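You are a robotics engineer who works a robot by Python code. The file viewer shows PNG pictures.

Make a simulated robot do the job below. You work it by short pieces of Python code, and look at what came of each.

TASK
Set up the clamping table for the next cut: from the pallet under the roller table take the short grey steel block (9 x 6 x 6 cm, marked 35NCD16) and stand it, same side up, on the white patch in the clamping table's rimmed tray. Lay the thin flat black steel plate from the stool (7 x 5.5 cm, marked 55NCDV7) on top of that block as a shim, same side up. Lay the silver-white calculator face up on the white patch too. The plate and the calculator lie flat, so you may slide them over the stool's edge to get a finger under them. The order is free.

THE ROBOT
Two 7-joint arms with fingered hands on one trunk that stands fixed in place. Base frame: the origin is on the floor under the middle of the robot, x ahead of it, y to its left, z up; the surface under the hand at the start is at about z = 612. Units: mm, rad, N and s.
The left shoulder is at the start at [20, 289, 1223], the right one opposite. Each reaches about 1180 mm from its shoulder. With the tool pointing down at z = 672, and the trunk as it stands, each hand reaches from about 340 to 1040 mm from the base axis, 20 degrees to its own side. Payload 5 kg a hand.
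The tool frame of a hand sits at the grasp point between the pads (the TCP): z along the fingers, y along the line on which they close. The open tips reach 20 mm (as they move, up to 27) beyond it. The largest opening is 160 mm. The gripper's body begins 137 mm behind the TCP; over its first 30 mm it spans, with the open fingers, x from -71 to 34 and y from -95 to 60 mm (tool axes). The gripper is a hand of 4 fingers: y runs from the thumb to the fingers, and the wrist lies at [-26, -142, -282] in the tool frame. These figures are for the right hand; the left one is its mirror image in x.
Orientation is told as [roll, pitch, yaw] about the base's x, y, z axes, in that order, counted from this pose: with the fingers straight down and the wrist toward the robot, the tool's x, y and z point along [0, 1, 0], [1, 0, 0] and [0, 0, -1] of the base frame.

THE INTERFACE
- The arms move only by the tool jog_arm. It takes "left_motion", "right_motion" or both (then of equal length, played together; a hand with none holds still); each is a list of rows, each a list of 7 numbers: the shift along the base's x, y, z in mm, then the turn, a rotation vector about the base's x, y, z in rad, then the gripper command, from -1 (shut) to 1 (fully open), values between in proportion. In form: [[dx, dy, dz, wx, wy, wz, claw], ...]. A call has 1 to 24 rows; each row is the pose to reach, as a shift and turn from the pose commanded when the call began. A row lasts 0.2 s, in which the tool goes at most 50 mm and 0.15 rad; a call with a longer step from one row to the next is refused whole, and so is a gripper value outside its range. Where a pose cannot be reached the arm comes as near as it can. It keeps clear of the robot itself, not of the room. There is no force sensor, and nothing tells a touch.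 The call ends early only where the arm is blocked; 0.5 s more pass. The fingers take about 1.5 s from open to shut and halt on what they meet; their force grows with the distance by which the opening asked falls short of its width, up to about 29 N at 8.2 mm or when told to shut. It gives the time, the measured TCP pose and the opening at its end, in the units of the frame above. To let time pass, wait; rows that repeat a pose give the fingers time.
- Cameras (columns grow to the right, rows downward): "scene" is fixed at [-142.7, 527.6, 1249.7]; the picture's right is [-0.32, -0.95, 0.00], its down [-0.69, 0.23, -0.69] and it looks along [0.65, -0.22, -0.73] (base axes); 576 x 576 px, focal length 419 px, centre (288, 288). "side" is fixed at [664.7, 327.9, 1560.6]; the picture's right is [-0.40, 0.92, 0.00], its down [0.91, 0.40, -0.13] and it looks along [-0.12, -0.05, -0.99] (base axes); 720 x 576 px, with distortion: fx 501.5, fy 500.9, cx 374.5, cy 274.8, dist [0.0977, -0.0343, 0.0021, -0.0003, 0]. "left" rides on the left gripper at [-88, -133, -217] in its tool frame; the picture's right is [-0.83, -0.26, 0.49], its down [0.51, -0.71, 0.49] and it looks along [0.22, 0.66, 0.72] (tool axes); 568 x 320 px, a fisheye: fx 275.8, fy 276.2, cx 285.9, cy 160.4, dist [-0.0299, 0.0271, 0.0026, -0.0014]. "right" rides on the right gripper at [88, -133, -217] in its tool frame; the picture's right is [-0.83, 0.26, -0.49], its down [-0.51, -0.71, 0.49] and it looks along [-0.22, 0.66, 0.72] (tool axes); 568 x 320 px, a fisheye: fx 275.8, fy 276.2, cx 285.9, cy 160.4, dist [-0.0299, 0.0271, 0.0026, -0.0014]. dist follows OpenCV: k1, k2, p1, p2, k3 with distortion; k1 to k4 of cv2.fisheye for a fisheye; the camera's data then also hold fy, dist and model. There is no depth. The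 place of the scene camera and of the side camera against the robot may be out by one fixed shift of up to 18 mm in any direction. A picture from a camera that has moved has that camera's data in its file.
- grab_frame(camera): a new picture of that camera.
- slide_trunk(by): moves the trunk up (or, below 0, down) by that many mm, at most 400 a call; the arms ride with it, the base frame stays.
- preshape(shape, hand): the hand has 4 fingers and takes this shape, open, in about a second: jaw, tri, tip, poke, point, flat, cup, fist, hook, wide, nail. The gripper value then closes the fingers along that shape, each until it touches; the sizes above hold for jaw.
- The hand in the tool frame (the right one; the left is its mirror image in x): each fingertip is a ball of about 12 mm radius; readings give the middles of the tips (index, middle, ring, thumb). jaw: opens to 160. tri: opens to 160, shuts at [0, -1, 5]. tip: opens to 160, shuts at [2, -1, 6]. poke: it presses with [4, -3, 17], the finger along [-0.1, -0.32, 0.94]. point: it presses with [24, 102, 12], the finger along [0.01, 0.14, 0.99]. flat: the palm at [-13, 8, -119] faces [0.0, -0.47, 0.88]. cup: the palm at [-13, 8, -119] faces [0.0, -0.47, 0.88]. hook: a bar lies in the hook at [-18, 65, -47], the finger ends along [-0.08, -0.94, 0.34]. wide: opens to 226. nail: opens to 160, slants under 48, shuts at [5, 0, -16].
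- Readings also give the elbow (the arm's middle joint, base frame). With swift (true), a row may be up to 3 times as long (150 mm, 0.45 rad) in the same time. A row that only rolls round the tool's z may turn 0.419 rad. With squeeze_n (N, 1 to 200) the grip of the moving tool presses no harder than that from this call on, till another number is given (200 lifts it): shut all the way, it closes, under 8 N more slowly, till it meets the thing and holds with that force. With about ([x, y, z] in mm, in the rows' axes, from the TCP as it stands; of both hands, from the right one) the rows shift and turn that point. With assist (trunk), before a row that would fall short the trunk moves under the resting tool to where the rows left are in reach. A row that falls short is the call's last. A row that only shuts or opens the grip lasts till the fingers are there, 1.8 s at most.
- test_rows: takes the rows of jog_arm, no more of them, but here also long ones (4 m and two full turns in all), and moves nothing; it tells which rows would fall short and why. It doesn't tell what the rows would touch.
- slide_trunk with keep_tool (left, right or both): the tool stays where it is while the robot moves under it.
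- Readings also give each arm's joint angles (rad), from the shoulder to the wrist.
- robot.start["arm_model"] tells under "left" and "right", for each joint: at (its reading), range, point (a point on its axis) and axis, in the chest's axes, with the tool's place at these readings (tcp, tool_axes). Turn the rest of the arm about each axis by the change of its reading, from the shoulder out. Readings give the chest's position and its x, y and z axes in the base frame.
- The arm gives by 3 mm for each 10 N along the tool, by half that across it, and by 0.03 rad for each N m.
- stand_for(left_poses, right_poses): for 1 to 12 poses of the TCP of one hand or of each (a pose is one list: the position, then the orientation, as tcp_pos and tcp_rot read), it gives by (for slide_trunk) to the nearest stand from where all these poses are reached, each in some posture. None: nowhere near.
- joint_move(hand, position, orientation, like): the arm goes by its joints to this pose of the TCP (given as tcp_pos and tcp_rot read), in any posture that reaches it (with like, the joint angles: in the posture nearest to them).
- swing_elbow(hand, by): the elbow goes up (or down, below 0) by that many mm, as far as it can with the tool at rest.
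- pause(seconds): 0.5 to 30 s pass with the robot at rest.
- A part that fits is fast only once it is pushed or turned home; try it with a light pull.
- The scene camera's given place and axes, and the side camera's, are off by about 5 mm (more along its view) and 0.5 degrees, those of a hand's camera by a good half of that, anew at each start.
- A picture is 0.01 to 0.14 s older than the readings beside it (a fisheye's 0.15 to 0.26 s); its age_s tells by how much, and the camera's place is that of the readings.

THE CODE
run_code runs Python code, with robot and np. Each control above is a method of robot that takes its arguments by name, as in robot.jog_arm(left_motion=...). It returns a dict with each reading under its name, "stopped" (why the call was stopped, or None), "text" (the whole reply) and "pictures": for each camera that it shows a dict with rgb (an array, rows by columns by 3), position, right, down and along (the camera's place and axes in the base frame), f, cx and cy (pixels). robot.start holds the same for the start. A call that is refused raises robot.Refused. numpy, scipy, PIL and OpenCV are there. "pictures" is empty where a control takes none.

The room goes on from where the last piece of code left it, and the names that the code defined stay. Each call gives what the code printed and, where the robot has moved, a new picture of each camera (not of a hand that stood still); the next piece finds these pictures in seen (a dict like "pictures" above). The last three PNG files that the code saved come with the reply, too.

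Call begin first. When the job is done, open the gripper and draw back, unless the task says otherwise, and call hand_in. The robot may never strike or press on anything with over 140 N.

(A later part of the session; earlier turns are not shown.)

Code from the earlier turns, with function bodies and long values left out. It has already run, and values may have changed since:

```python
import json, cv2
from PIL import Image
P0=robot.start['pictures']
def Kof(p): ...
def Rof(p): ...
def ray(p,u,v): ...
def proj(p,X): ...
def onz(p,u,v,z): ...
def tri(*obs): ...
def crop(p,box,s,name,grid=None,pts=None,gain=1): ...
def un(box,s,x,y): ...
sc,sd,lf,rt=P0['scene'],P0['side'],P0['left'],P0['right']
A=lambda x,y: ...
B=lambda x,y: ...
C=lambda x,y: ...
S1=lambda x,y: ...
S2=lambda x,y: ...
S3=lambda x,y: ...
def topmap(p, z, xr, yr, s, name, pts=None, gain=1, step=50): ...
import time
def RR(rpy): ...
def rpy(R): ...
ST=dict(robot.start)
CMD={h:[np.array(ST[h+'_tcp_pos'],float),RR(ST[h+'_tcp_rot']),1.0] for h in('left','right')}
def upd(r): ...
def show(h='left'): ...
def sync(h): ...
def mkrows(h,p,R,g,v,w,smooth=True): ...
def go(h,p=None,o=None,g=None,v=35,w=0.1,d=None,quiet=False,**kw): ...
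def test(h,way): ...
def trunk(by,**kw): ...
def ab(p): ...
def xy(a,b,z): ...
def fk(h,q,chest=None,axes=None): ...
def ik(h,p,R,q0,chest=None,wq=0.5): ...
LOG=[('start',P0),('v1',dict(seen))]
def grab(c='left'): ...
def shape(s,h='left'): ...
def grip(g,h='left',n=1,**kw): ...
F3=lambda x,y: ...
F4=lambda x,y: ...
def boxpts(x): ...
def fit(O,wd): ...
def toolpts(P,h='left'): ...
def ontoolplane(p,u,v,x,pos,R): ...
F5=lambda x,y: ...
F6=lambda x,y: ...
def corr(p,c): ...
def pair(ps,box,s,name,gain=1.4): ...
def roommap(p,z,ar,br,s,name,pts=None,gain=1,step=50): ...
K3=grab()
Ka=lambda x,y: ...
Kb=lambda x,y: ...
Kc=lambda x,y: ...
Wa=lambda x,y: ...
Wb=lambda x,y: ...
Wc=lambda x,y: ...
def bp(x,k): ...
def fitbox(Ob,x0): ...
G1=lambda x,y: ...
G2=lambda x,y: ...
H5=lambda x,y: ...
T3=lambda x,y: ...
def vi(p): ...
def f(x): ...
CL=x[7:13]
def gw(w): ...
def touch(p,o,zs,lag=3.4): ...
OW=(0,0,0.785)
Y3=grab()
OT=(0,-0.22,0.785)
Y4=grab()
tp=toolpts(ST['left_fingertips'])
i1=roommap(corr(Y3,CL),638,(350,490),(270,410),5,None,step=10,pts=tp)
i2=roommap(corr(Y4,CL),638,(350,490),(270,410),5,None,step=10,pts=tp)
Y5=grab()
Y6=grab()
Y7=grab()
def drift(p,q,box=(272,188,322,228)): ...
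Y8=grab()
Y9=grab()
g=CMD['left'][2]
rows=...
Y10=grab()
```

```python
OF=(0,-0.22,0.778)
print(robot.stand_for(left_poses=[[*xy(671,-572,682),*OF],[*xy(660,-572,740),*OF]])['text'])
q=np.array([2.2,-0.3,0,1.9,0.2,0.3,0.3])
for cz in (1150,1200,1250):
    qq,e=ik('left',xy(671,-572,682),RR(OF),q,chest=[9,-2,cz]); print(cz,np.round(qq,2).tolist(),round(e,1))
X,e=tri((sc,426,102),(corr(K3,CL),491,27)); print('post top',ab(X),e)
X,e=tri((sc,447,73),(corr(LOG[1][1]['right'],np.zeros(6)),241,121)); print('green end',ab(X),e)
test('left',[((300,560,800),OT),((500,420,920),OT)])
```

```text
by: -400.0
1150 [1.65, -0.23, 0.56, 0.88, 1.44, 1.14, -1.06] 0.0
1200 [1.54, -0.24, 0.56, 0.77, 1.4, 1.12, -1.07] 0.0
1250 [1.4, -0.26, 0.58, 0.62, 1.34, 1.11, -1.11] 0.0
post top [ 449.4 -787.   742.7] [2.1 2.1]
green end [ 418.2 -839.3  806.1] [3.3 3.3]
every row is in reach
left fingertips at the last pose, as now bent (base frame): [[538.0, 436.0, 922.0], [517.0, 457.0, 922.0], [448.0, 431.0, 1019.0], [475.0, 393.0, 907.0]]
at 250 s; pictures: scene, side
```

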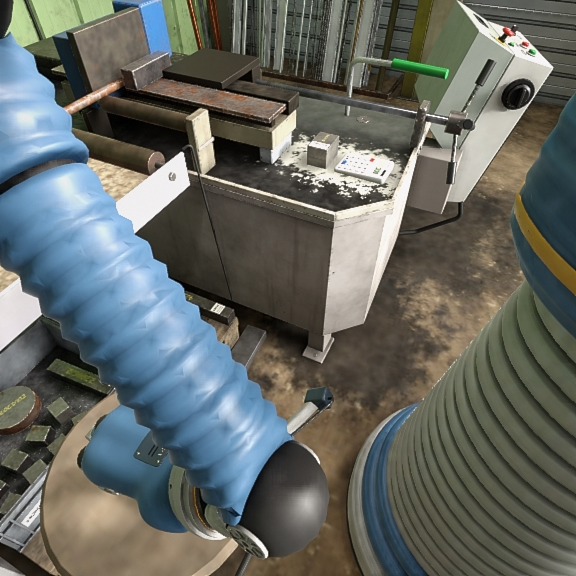

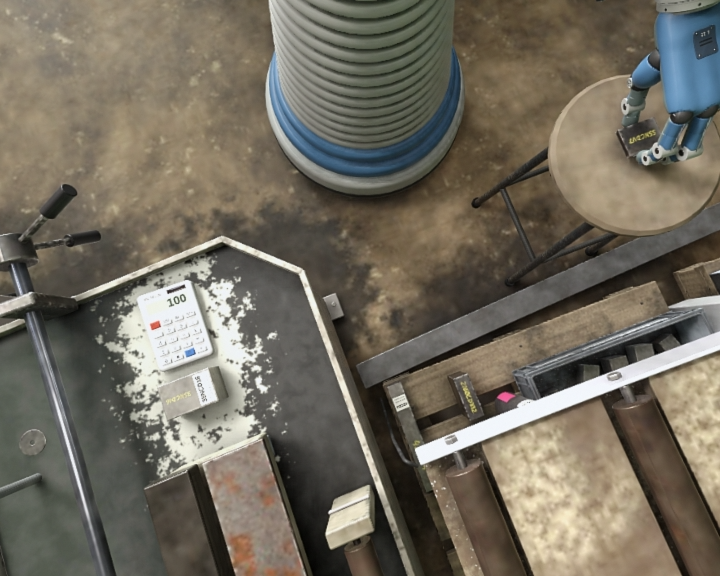

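```python
go('left',(300,560,800),OT,v=20,quiet=True)
go('left',(520,400,960),(0,-0.22,0.6),v=22,quiet=True)
trunk(-240); show(); Z1=grab(); print(drift(Y7,Z1))
test('left',[(xy(640,-300,740),(0,-0.22,0.6)),(xy(655,-572,730),OF),(xy(671,-572,680),OF)])
```

```text
None [-185.0, 505.0]
left t 261.5 pos [520.3 399.  719.6] rot [-0.003, -0.219, 0.605] w 50.7 stop None | cmd [520.3 399.  719.6] [-0.003, -0.219, 0.605]
   q [1.955, 0.73, 0.377, 2.389, 0.407, 1.459, -0.511] elbow [348.6, 577.8, 1281.4] chest [7.1, -0.4, 1183.4] tips [[-14.7, 37.9, 6.8], [14.5, 38.0, 6.2], [45.6, -6.9, -103.2], [-1.0, -38.2, 3.5]]
(0.75, 0.25, 0.93)
every row is in reach
left fingertips at the last pose, as now bent (base frame): [[917.0, 86.0, 682.0], [896.0, 108.0, 682.0], [827.0, 82.0, 779.0], [854.0, 44.0, 667.0]]
at 261 s; pictures: scene, right, left, side
```

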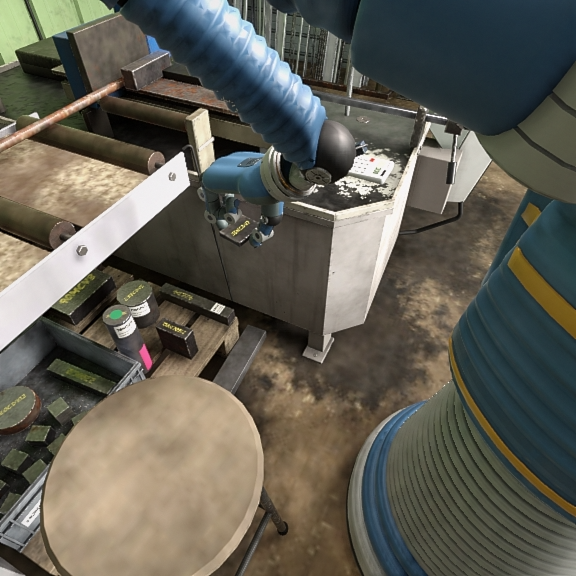

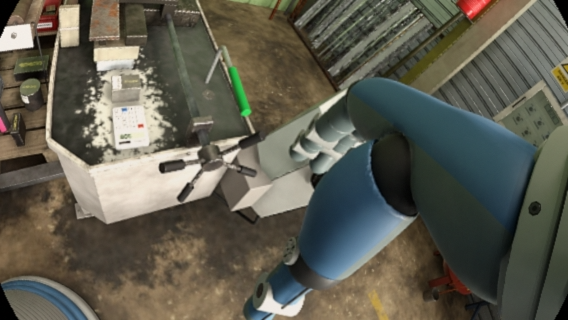

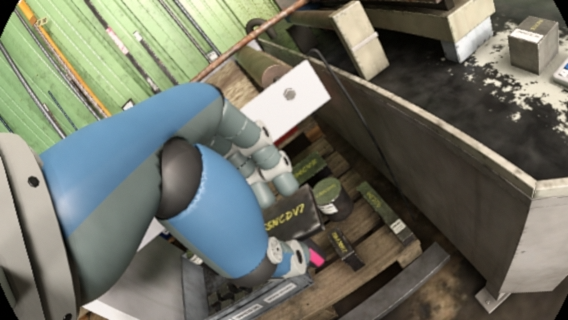

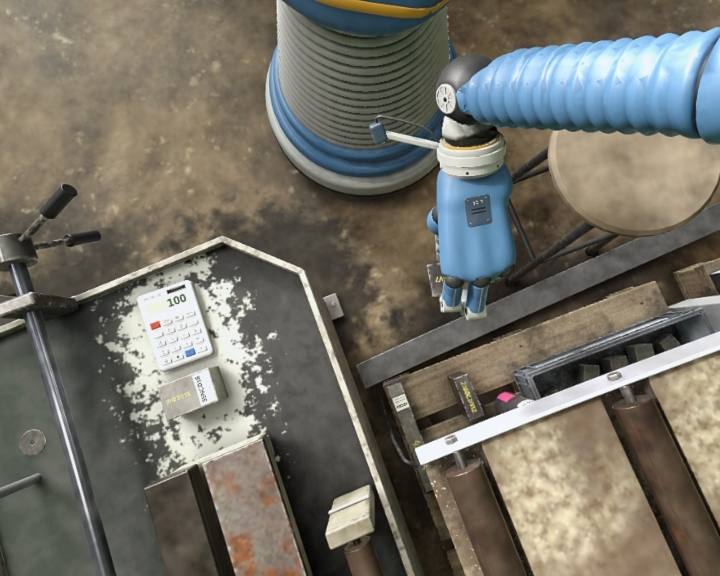

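```python
go('left',xy(645,-330,730),(0,-0.22,0.65),v=20,quiet=True)
go('left',xy(660,-572,722),OF,v=20,quiet=True); time.sleep(0.4); Z2=grab()
go('left',xy(669,-572,707),OF,v=6); time.sleep(0.4); Z3=grab(); print(drift(Y7,Z3),ab(ST['left_tcp_pos']))
zt=ST['left_tcp_pos'][2]
tp=toolpts(ST['left_fingertips'])
i1=roommap(corr(Z3,CL),671,(600,740),(-642,-502),5,None,step=10,pts=tp,gain=1.2); i2=roommap(corr(Z3,CL),zt-2,(600,740),(-642,-502),5,None,step=10,pts=tp,gain=1.2)
Image.fromarray(np.hstack([np.array(i) for i in (i1,i2)])).save('a.png')
crop(grab('scene'),(275,90,375,190),9,'b.png',grid=20)
crop(grab('side'),(130,330,260,460),7,'c.png',grid=20)
```

```text
left t 270.8 pos [877.5  69.  706.3] rot [-0.001, -0.22, 0.775] w 50.2 stop None | cmd [877.5  68.6 707. ] [0.0, -0.22, 0.778]
   q [1.559, -0.106, 0.874, 0.923, 1.119, 1.3, -1.072] elbow [459.9, 217.6, 1158.3] chest [8.3, -3.1, 1185.2] tips [[-14.0, 38.0, 6.0], [14.5, 38.0, 6.2], [45.6, -6.9, -103.2], [-1.0, -38.2, 3.5]]
(0.625, 0.0, 0.97) [ 669.3 -571.7  706.3]
at 271 s; pictures: scene, left, side, a.png, b.png, c.png
```

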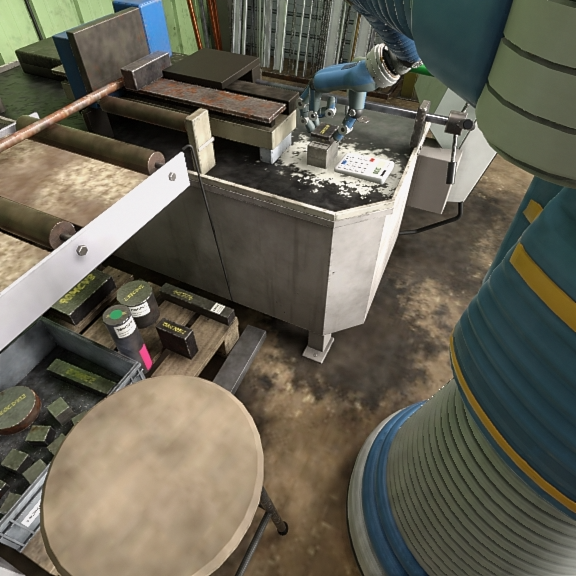

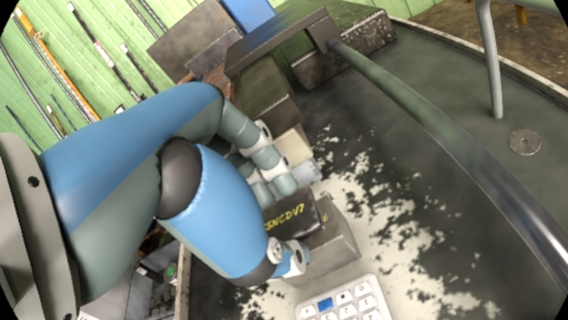

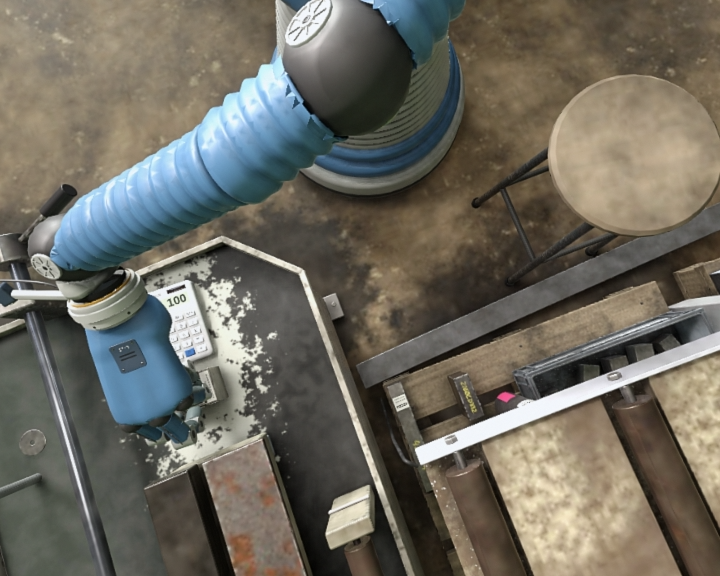

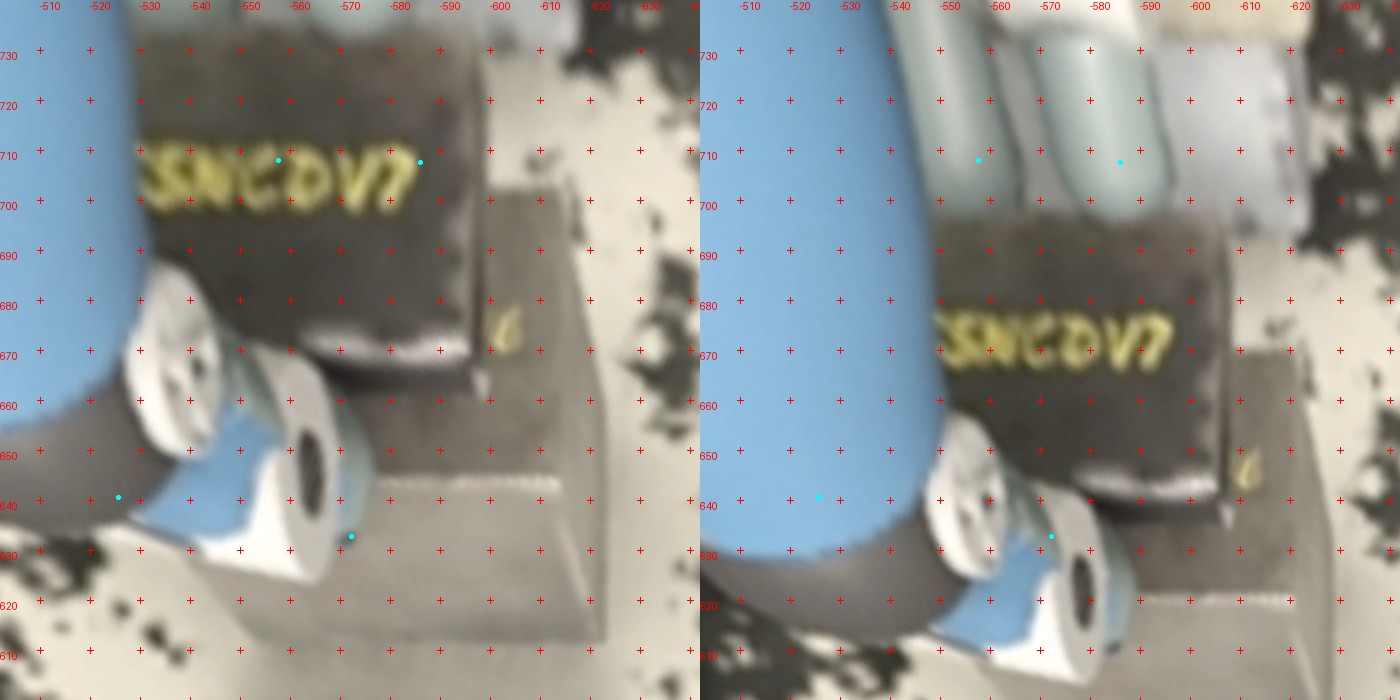

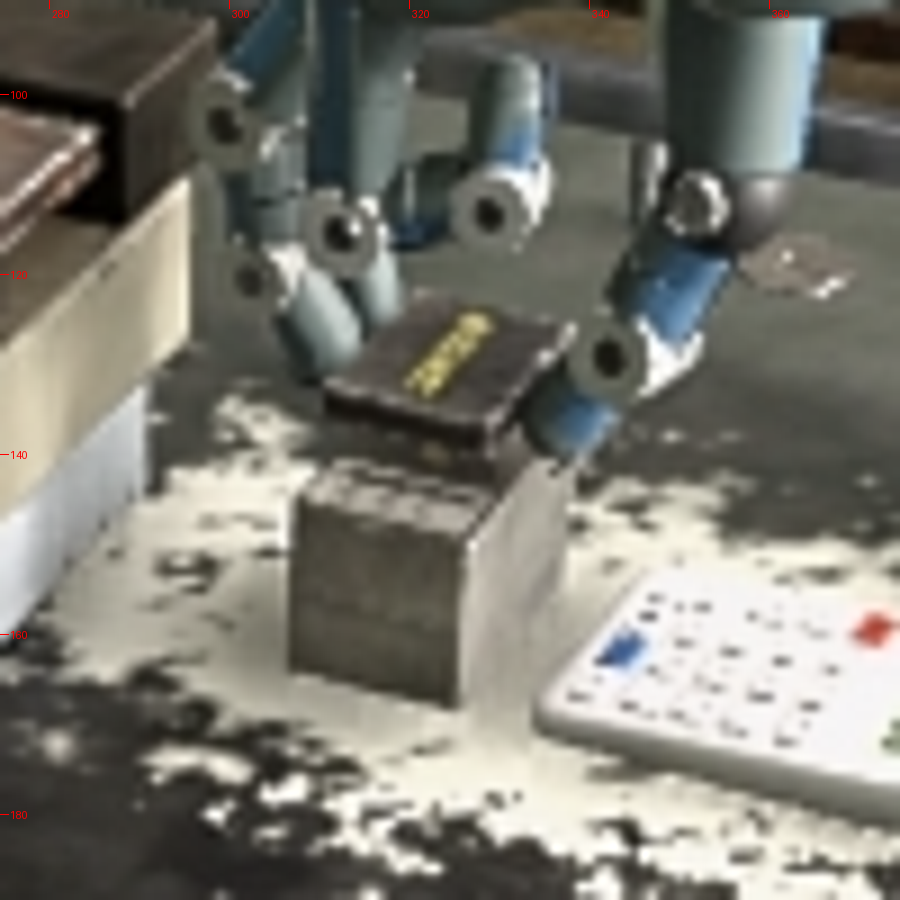

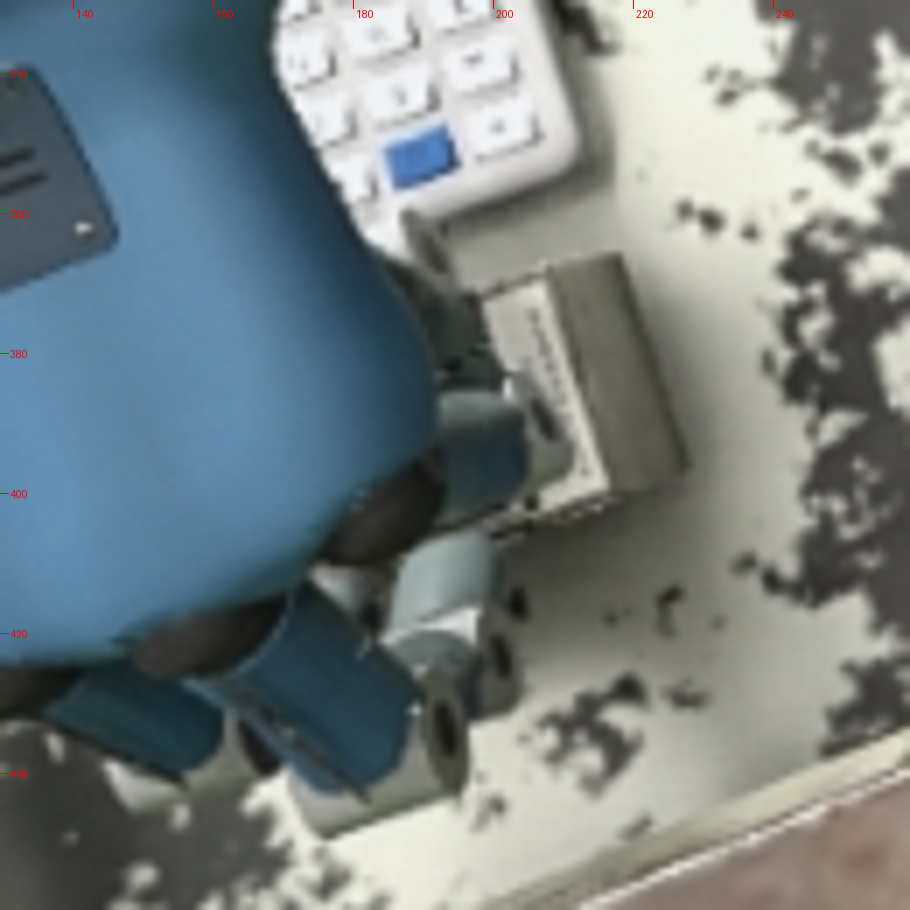

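```python
go('left',xy(666.5,-571.5,695),OF,v=4)
for z in (690,686,684,682,680,678):
    go('left',xy(666.5,-571.5,z),OF,v=3,quiet=True); time.sleep(0.3); Z4=grab()
    print(z,ab(ST['left_tcp_pos']),ST['left_tcp_rot'],ST['left_grip_width'],ST['left_fingertips'],drift(Y7,Z4))
    if ST['left_tcp_pos'][2]-z>2.0: break
pair([Z3,Z4],(230,150,380,300),5,'a.png')
crop(grab('scene'),(275,90,375,190),9,'b.png',grid=20)
```

```text
left t 272.3 pos [874.   67.6 694.9] rot [-0.001, -0.22, 0.775] w 50.2 stop None | cmd [875.4  67.2 695. ] [0.0, -0.22, 0.778]
   q [1.541, -0.113, 0.867, 0.911, 1.114, 1.293, -1.065] elbow [459.6, 210.3, 1148.5] chest [8.3, -3.2, 1185.2] tips [[-15.0, 38.2, 6.4], [14.5, 38.0, 6.2], [45.6, -6.9, -103.2], [-1.0, -38.2, 3.5]]
690 [ 666.1 -571.8  689.5] [-0.001, -0.22, 0.775] 50.2 [[-14.3, 38.6, 6.1], [14.5, 38.0, 6.2], [45.6, -6.9, -103.2], [1.8, -37.5, 4.5]] (0.625, 0.0, 0.97)
686 [ 666.4 -570.2  685.8] [-0.001, -0.22, 0.775] 50.2 [[-14.3, 38.6, 6.1], [14.5, 38.0, 6.2], [45.6, -6.9, -103.2], [1.8, -37.5, 4.5]] (0.125, 0.375, 0.97)
684 [ 665.3 -570.3  685.2] [-0.001, -0.22, 0.775] 50.5 [[-14.3, 38.6, 6.1], [14.5, 38.0, 6.2], [45.6, -6.9, -103.2], [0.1, -37.6, 3.3]] (0.25, 0.25, 0.98)
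682 [ 666.9 -570.6  686.3] [0.001, -0.218, 0.775] 50.7 [[-14.3, 38.6, 6.1], [14.5, 38.0, 6.2], [45.6, -6.9, -103.2], [0.1, -37.6, 3.3]] (0.25, 0.125, 0.98)
at 275 s; pictures: scene, left, side, a.png, b.png
```

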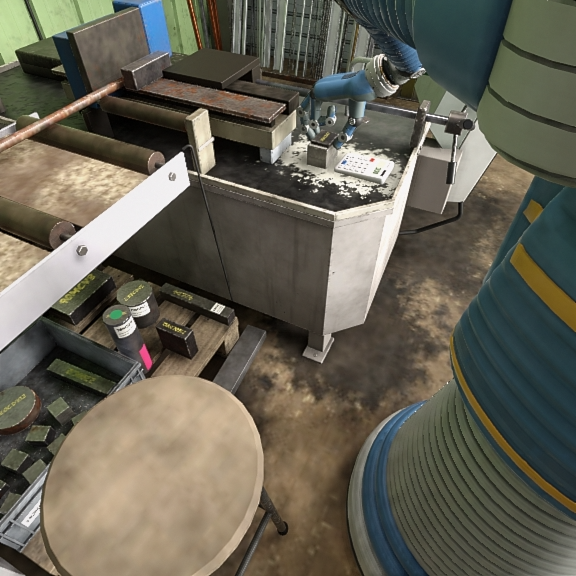

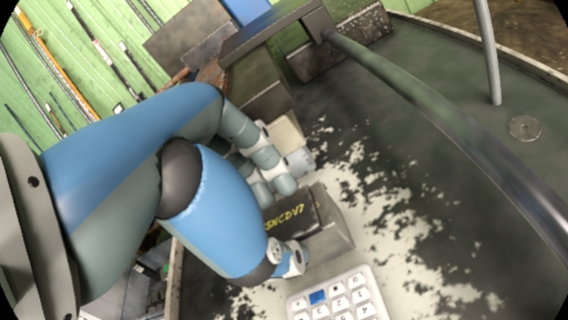

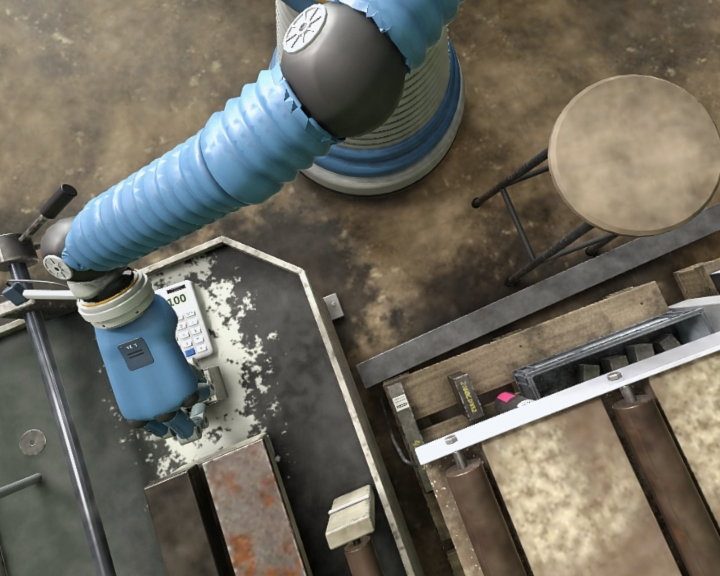

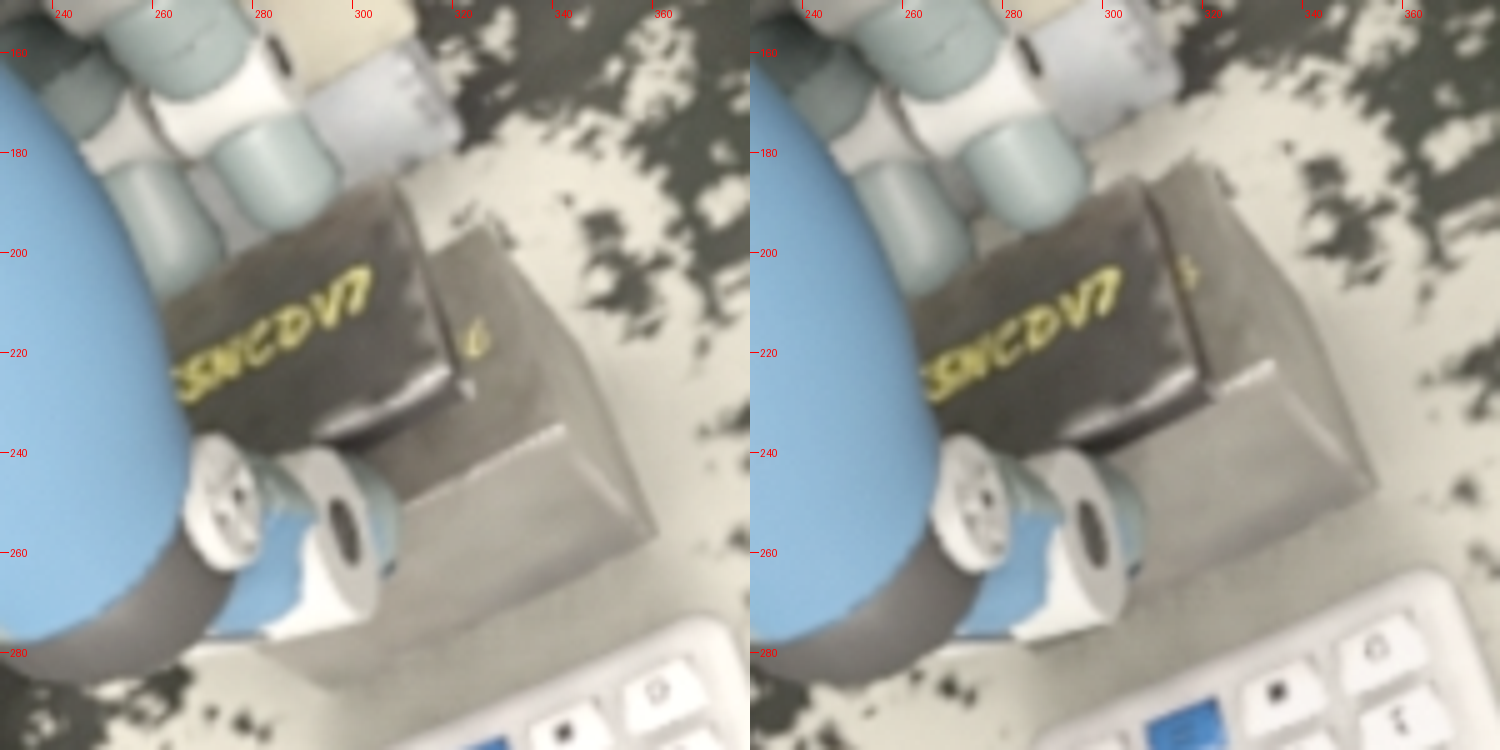

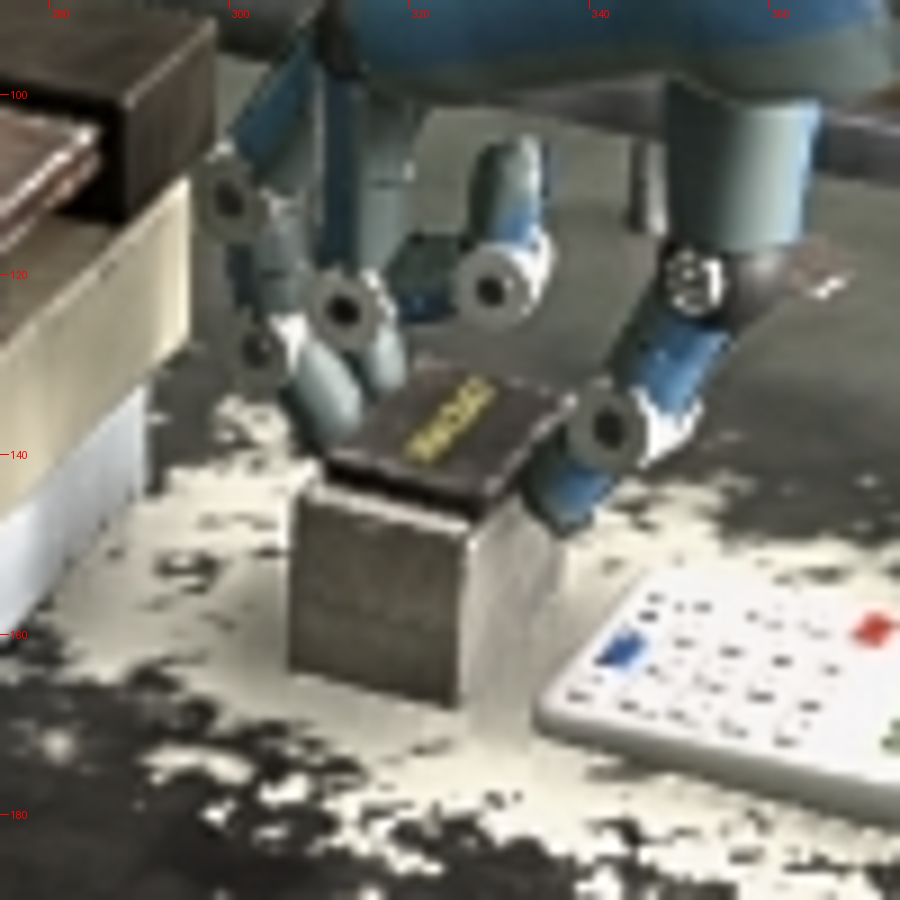

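```python
go('left',xy(666.5,-571.5,684.5),OF,v=3,quiet=True)
grip(gw(56),n=2); grip(gw(76),n=2); time.sleep(0.3); Z5=grab()
go('left',xy(664,-571.5,730),OF,v=10,quiet=True)
go('left',xy(640,-500,780),(0,-0.1,0.5),v=25); time.sleep(0.4); Z6=grab()
go('left',xy(640,-400,790),(0,0,0.0),v=25); time.sleep(0.4); Z7=grab()
ims=[]
for K in (Z6,Z7):
    u,v=proj(K,xy(673,-571,660))[0]; u=int(u);v=int(min(v,265)); crop(K,(u-55,v-55,u+55,v+55),7,'/tmp/t.bmp',gain=1.2); ims.append(np.array(Image.open('/tmp/t.bmp')))
Image.fromarray(np.hstack(ims)).save('a.png')
crop(grab('scene'),(285,110,405,200),9,'b.png',grid=20)
i1=roommap(corr(Z6,CL),683,(620,730),(-630,-515),6,None,step=10,gain=1.2); i2=roommap(corr(Z7,CL),683,(620,730),(-630,-515),6,None,step=10,gain=1.2)
Image.fromarray(np.hstack([np.array(i) for i in (i1,i2)])).save('c.png')
```

```text
g -0.30000000000000004 w 55.6 [[-14.7, 40.6, 7.3], [14.3, 41.4, 6.0], [45.6, -6.9, -103.2], [-0.5, -39.7, 4.0]] None
g -0.050000000000000044 w 75.9 [[-14.8, 49.8, 7.1], [14.3, 50.0, 6.3], [44.3, -10.5, -87.6], [0.2, -51.3, 4.1]] None
left t 281.3 pos [805.4  99.1 780. ] rot [0.004, -0.1, 0.499] w 75.9 stop None | cmd [806.1  99.  780. ] [0.0, -0.1, 0.5]
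   q [1.81, 0.19, 0.906, 1.499, 1.08, 1.194, -1.115] elbow [457.5, 346.8, 1264.4] chest [7.8, -3.3, 1181.2] tips [[-14.8, 49.8, 7.1], [14.3, 50.0, 6.3], [44.3, -10.5, -87.6], [0.2, -51.3, 4.1]]
left t 283.3 pos [734.8 168.4 790.4] rot [-0.004, -0.001, 0.0] w 75.9 stop None | cmd [735.4 169.7 790. ] [0.0, 0.0, -0.0]
   q [1.943, 0.52, 0.812, 1.824, 0.953, 0.824, -1.487] elbow [400.9, 489.1, 1304.4] chest [7.6, -2.4, 1182.0] tips [[-14.8, 49.8, 7.1], [14.3, 50.0, 6.3], [44.3, -10.5, -87.6], [0.2, -51.3, 4.1]]
at 283 s; pictures: scene, left, side, a.png, b.png, c.png
```

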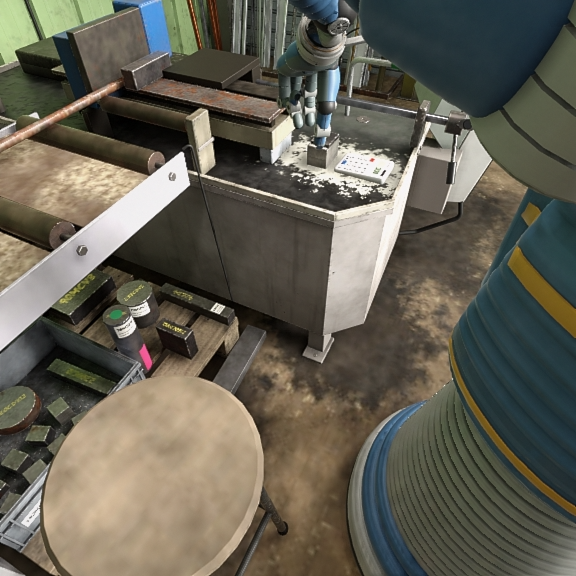

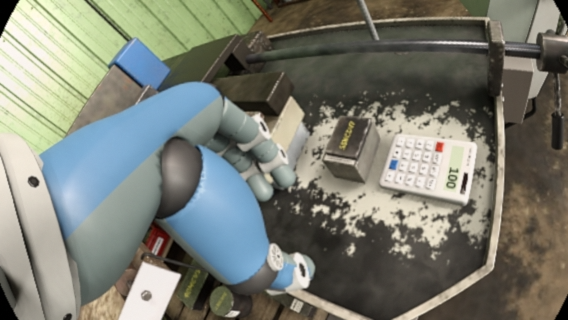

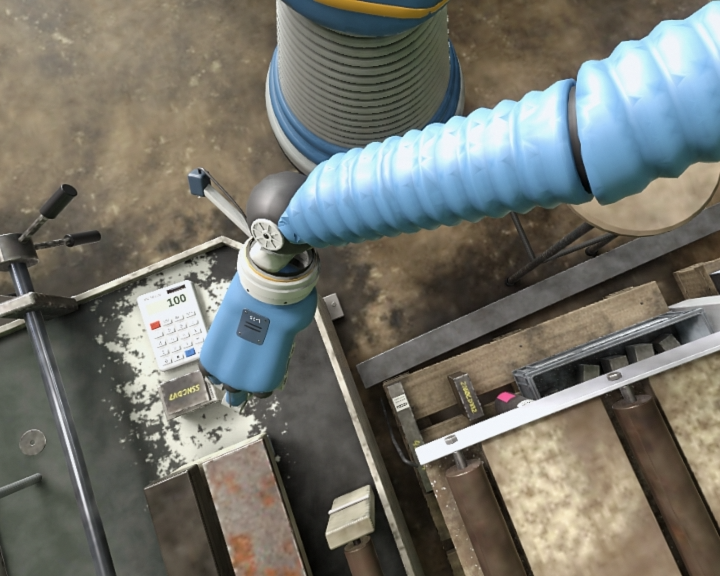

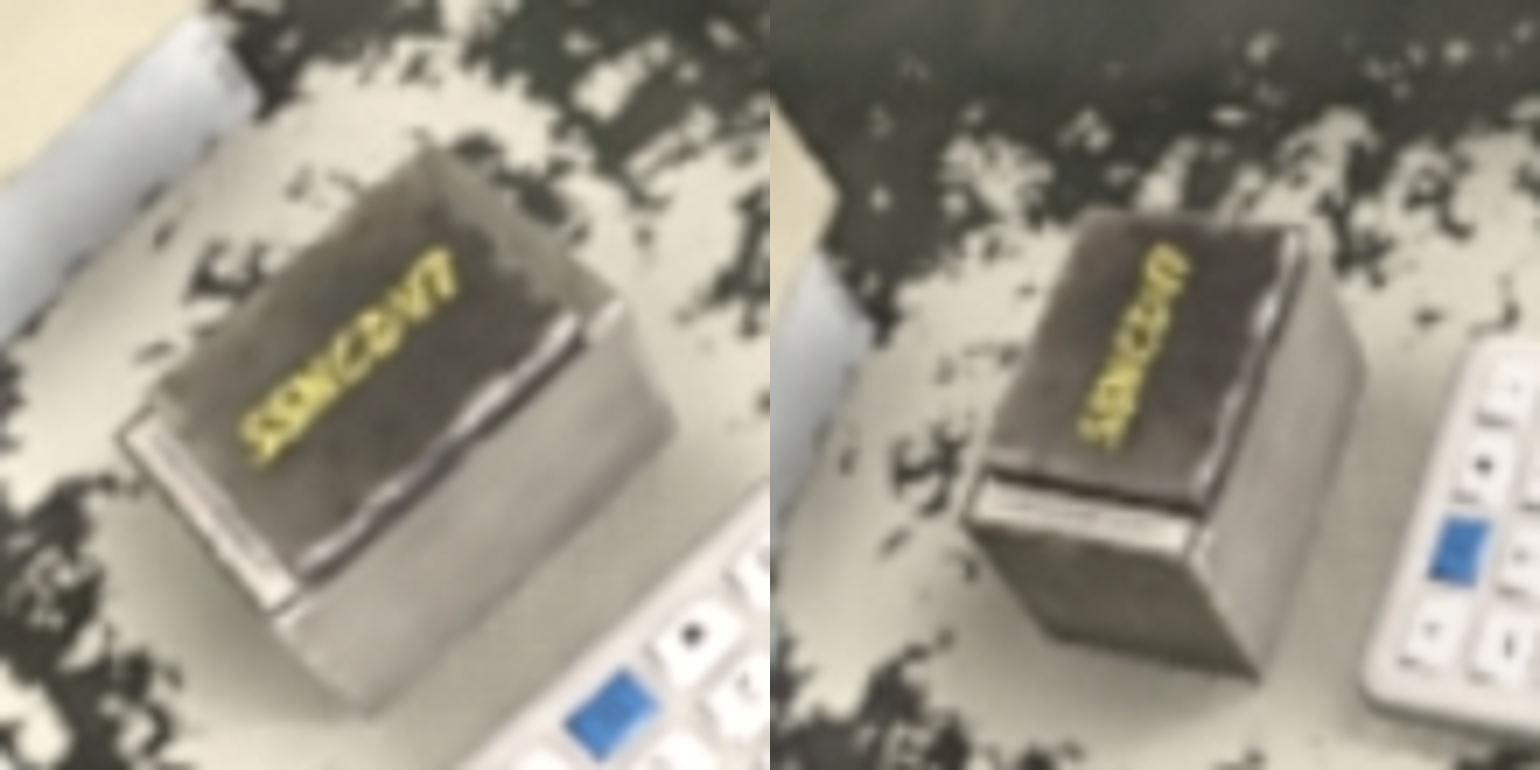

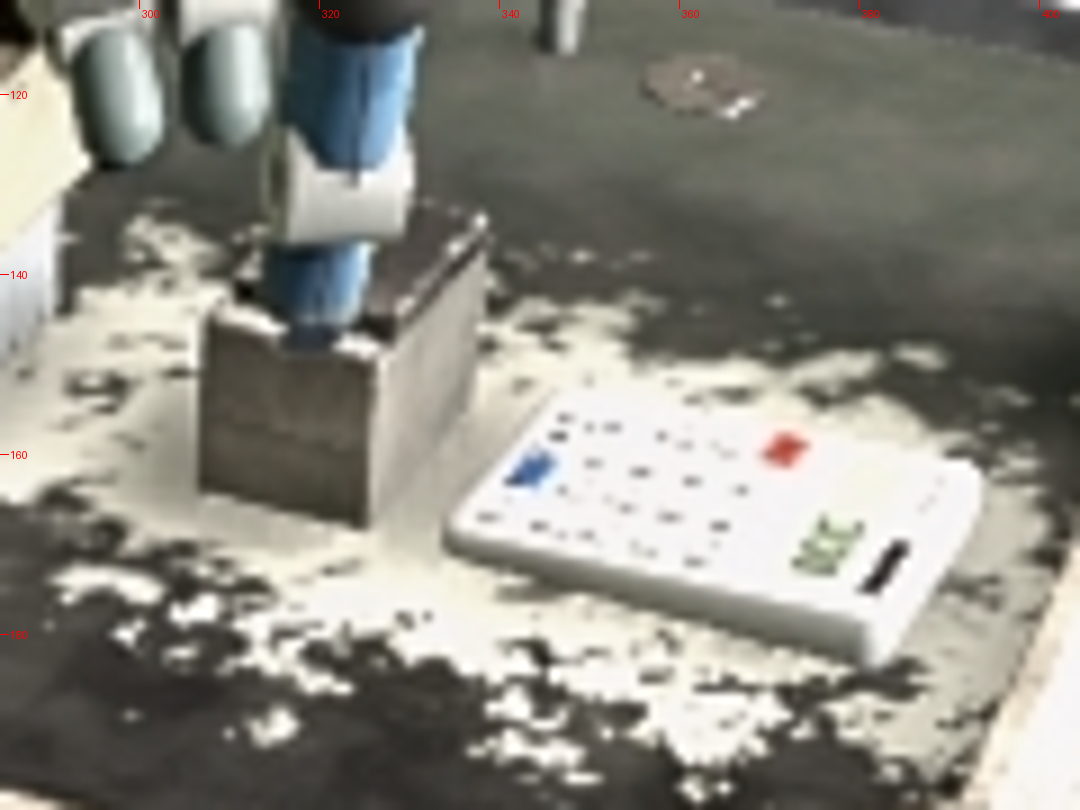

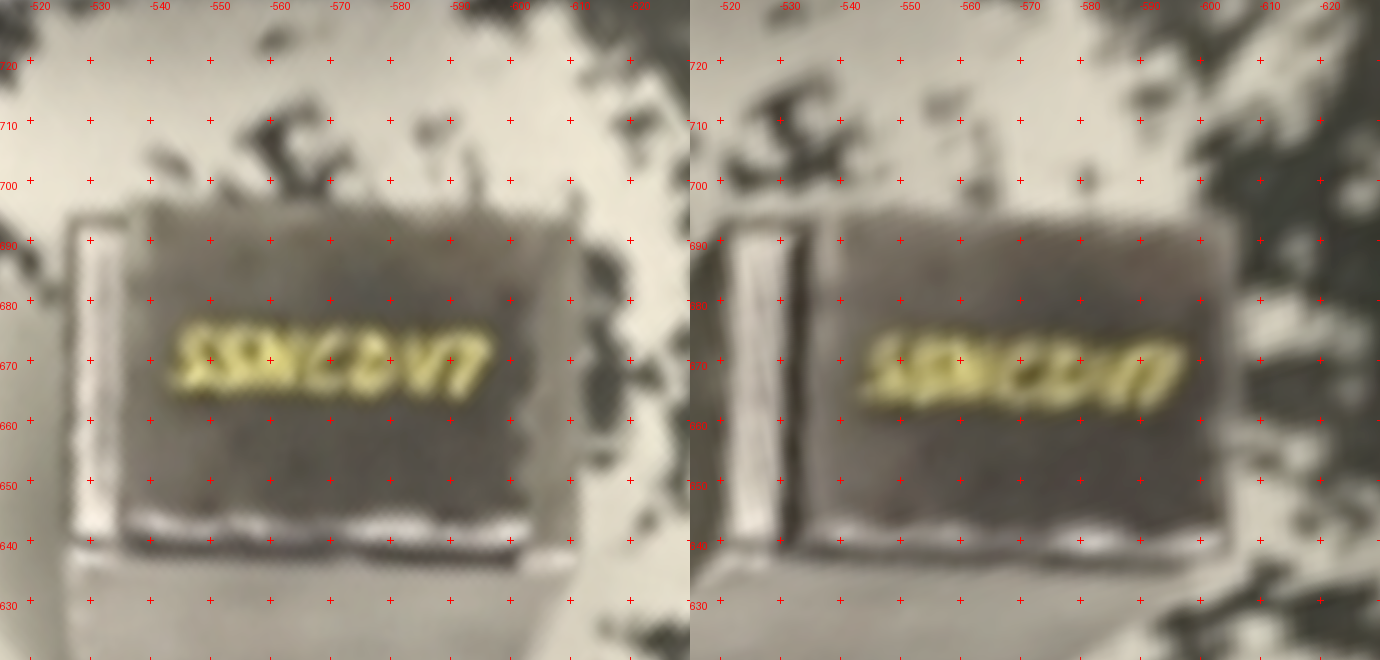

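```python
go('left',(660,400,900),(0,0,0),g=1.0)
upd(robot.pause(seconds=3))
E1=grab('scene'); E2=grab('side')
pair([P0['scene'],E1],(0,250,280,400),3,'a.png',gain=1.3)
pair([P0['scene'],E1],(260,40,490,230),4,'b.png',gain=1)
crop(E2,(80,240,300,480),4,'c.png',gain=0.85)
```

```text
left t 285.8 pos [659.1 399.8 899.5] rot [-0.005, -0.006, -0.001] w 151.9 stop None | cmd [660. 400. 900.] [0.0, 0.0, 0.0]
   q [2.367, 1.056, 0.585, 2.044, 1.161, 0.782, -2.018] elbow [203.8, 668.6, 1335.3] chest [6.6, -0.3, 1181.5] tips [[-16.3, 92.0, 4.9], [15.2, 92.0, 5.9], [44.3, -10.5, -87.6], [-0.7, -93.5, 3.4]]
at 289 s; pictures: scene, left, side, a.png, b.png, c.png
```

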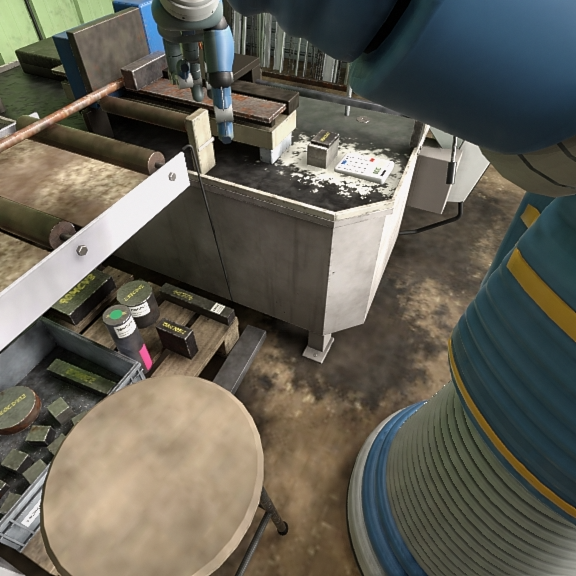

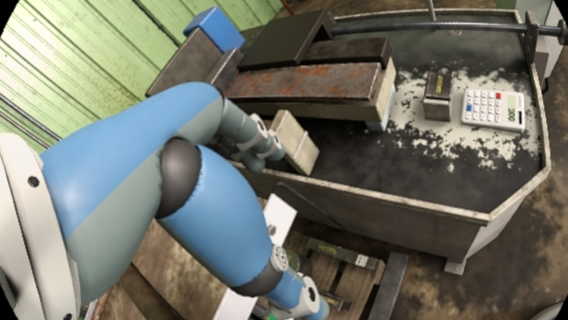

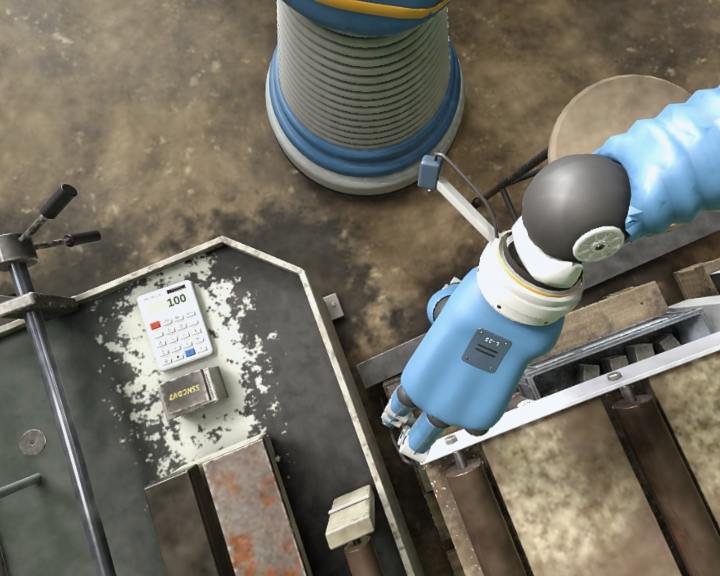

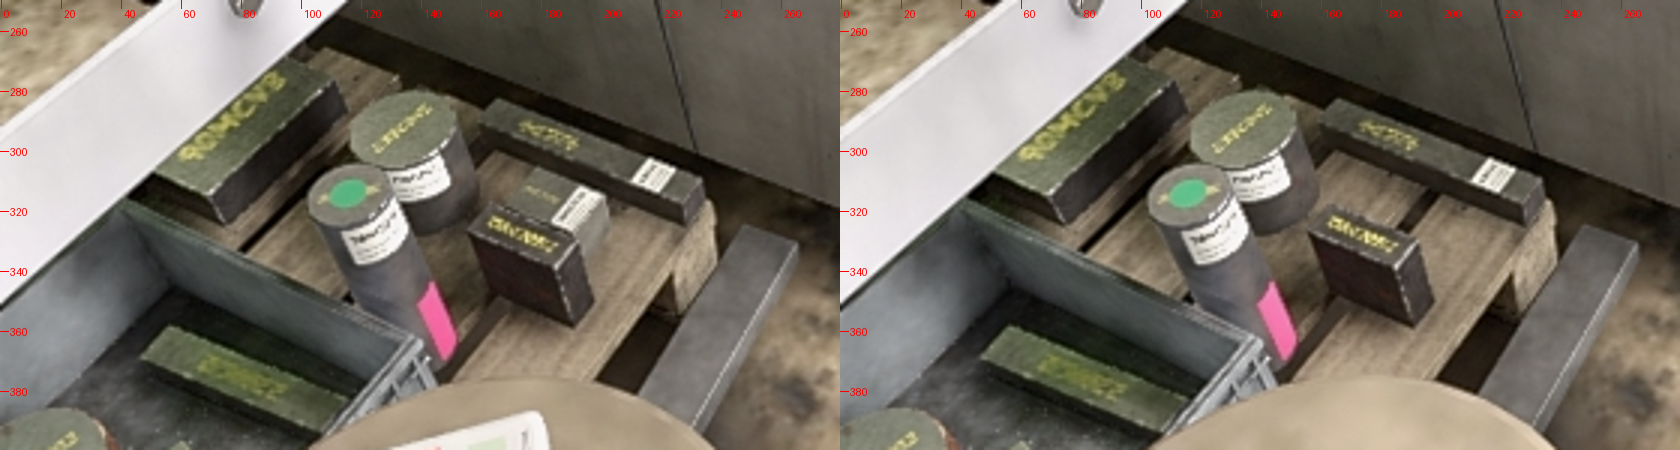

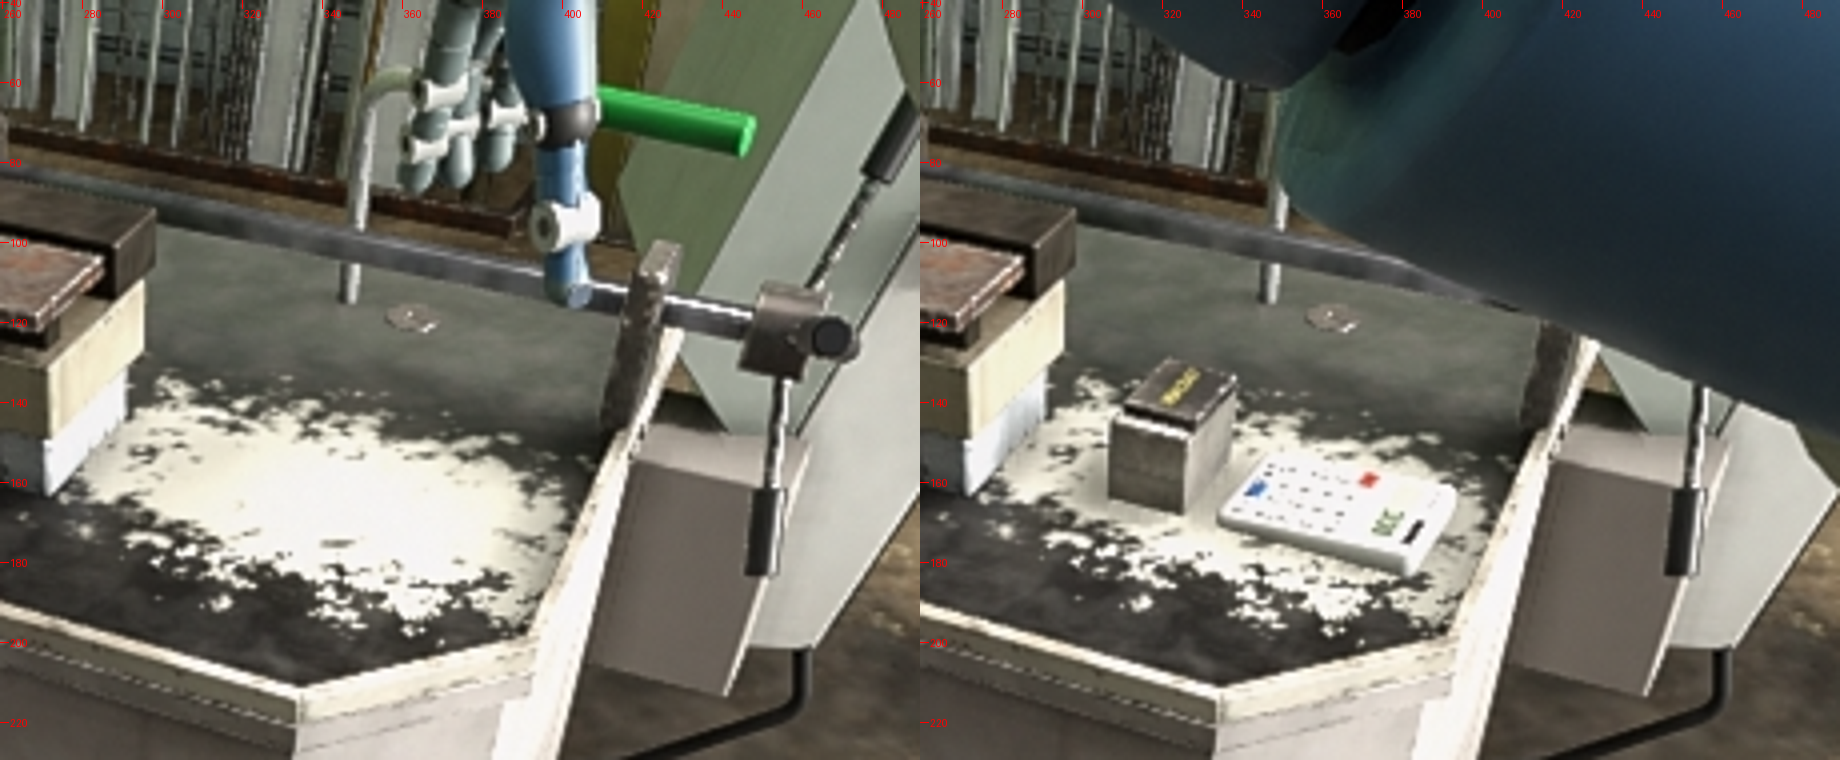

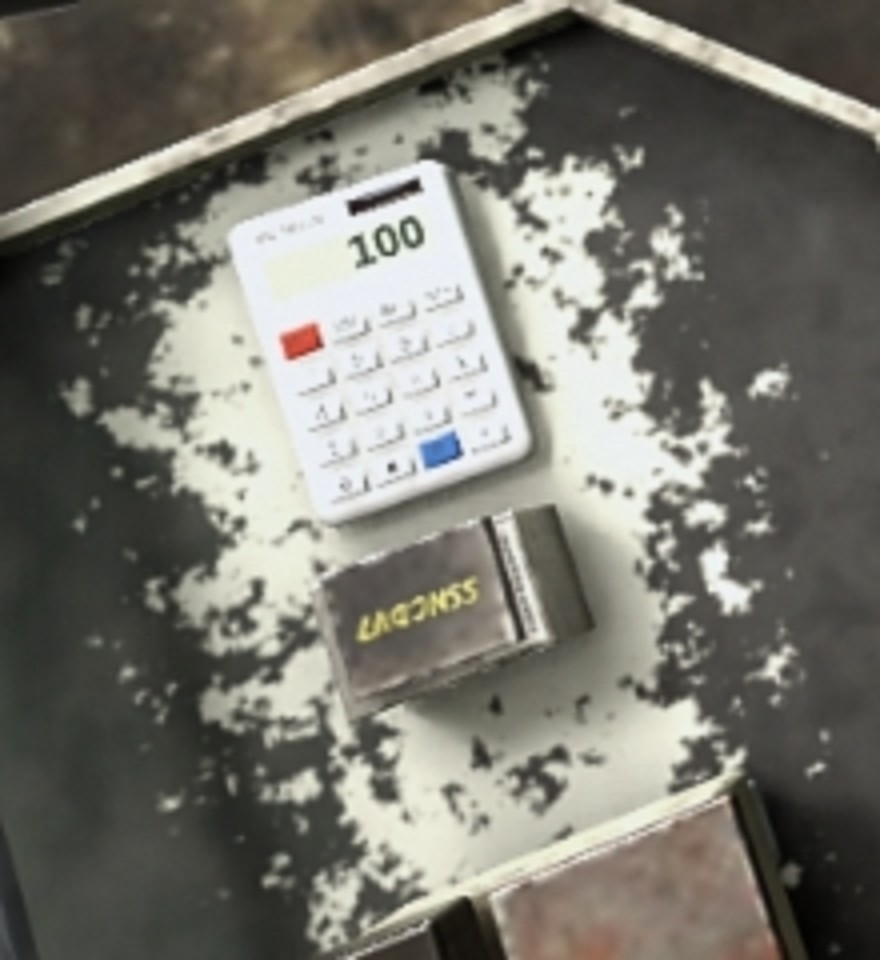

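Request:
hand_in()

```text
Handed in.
```

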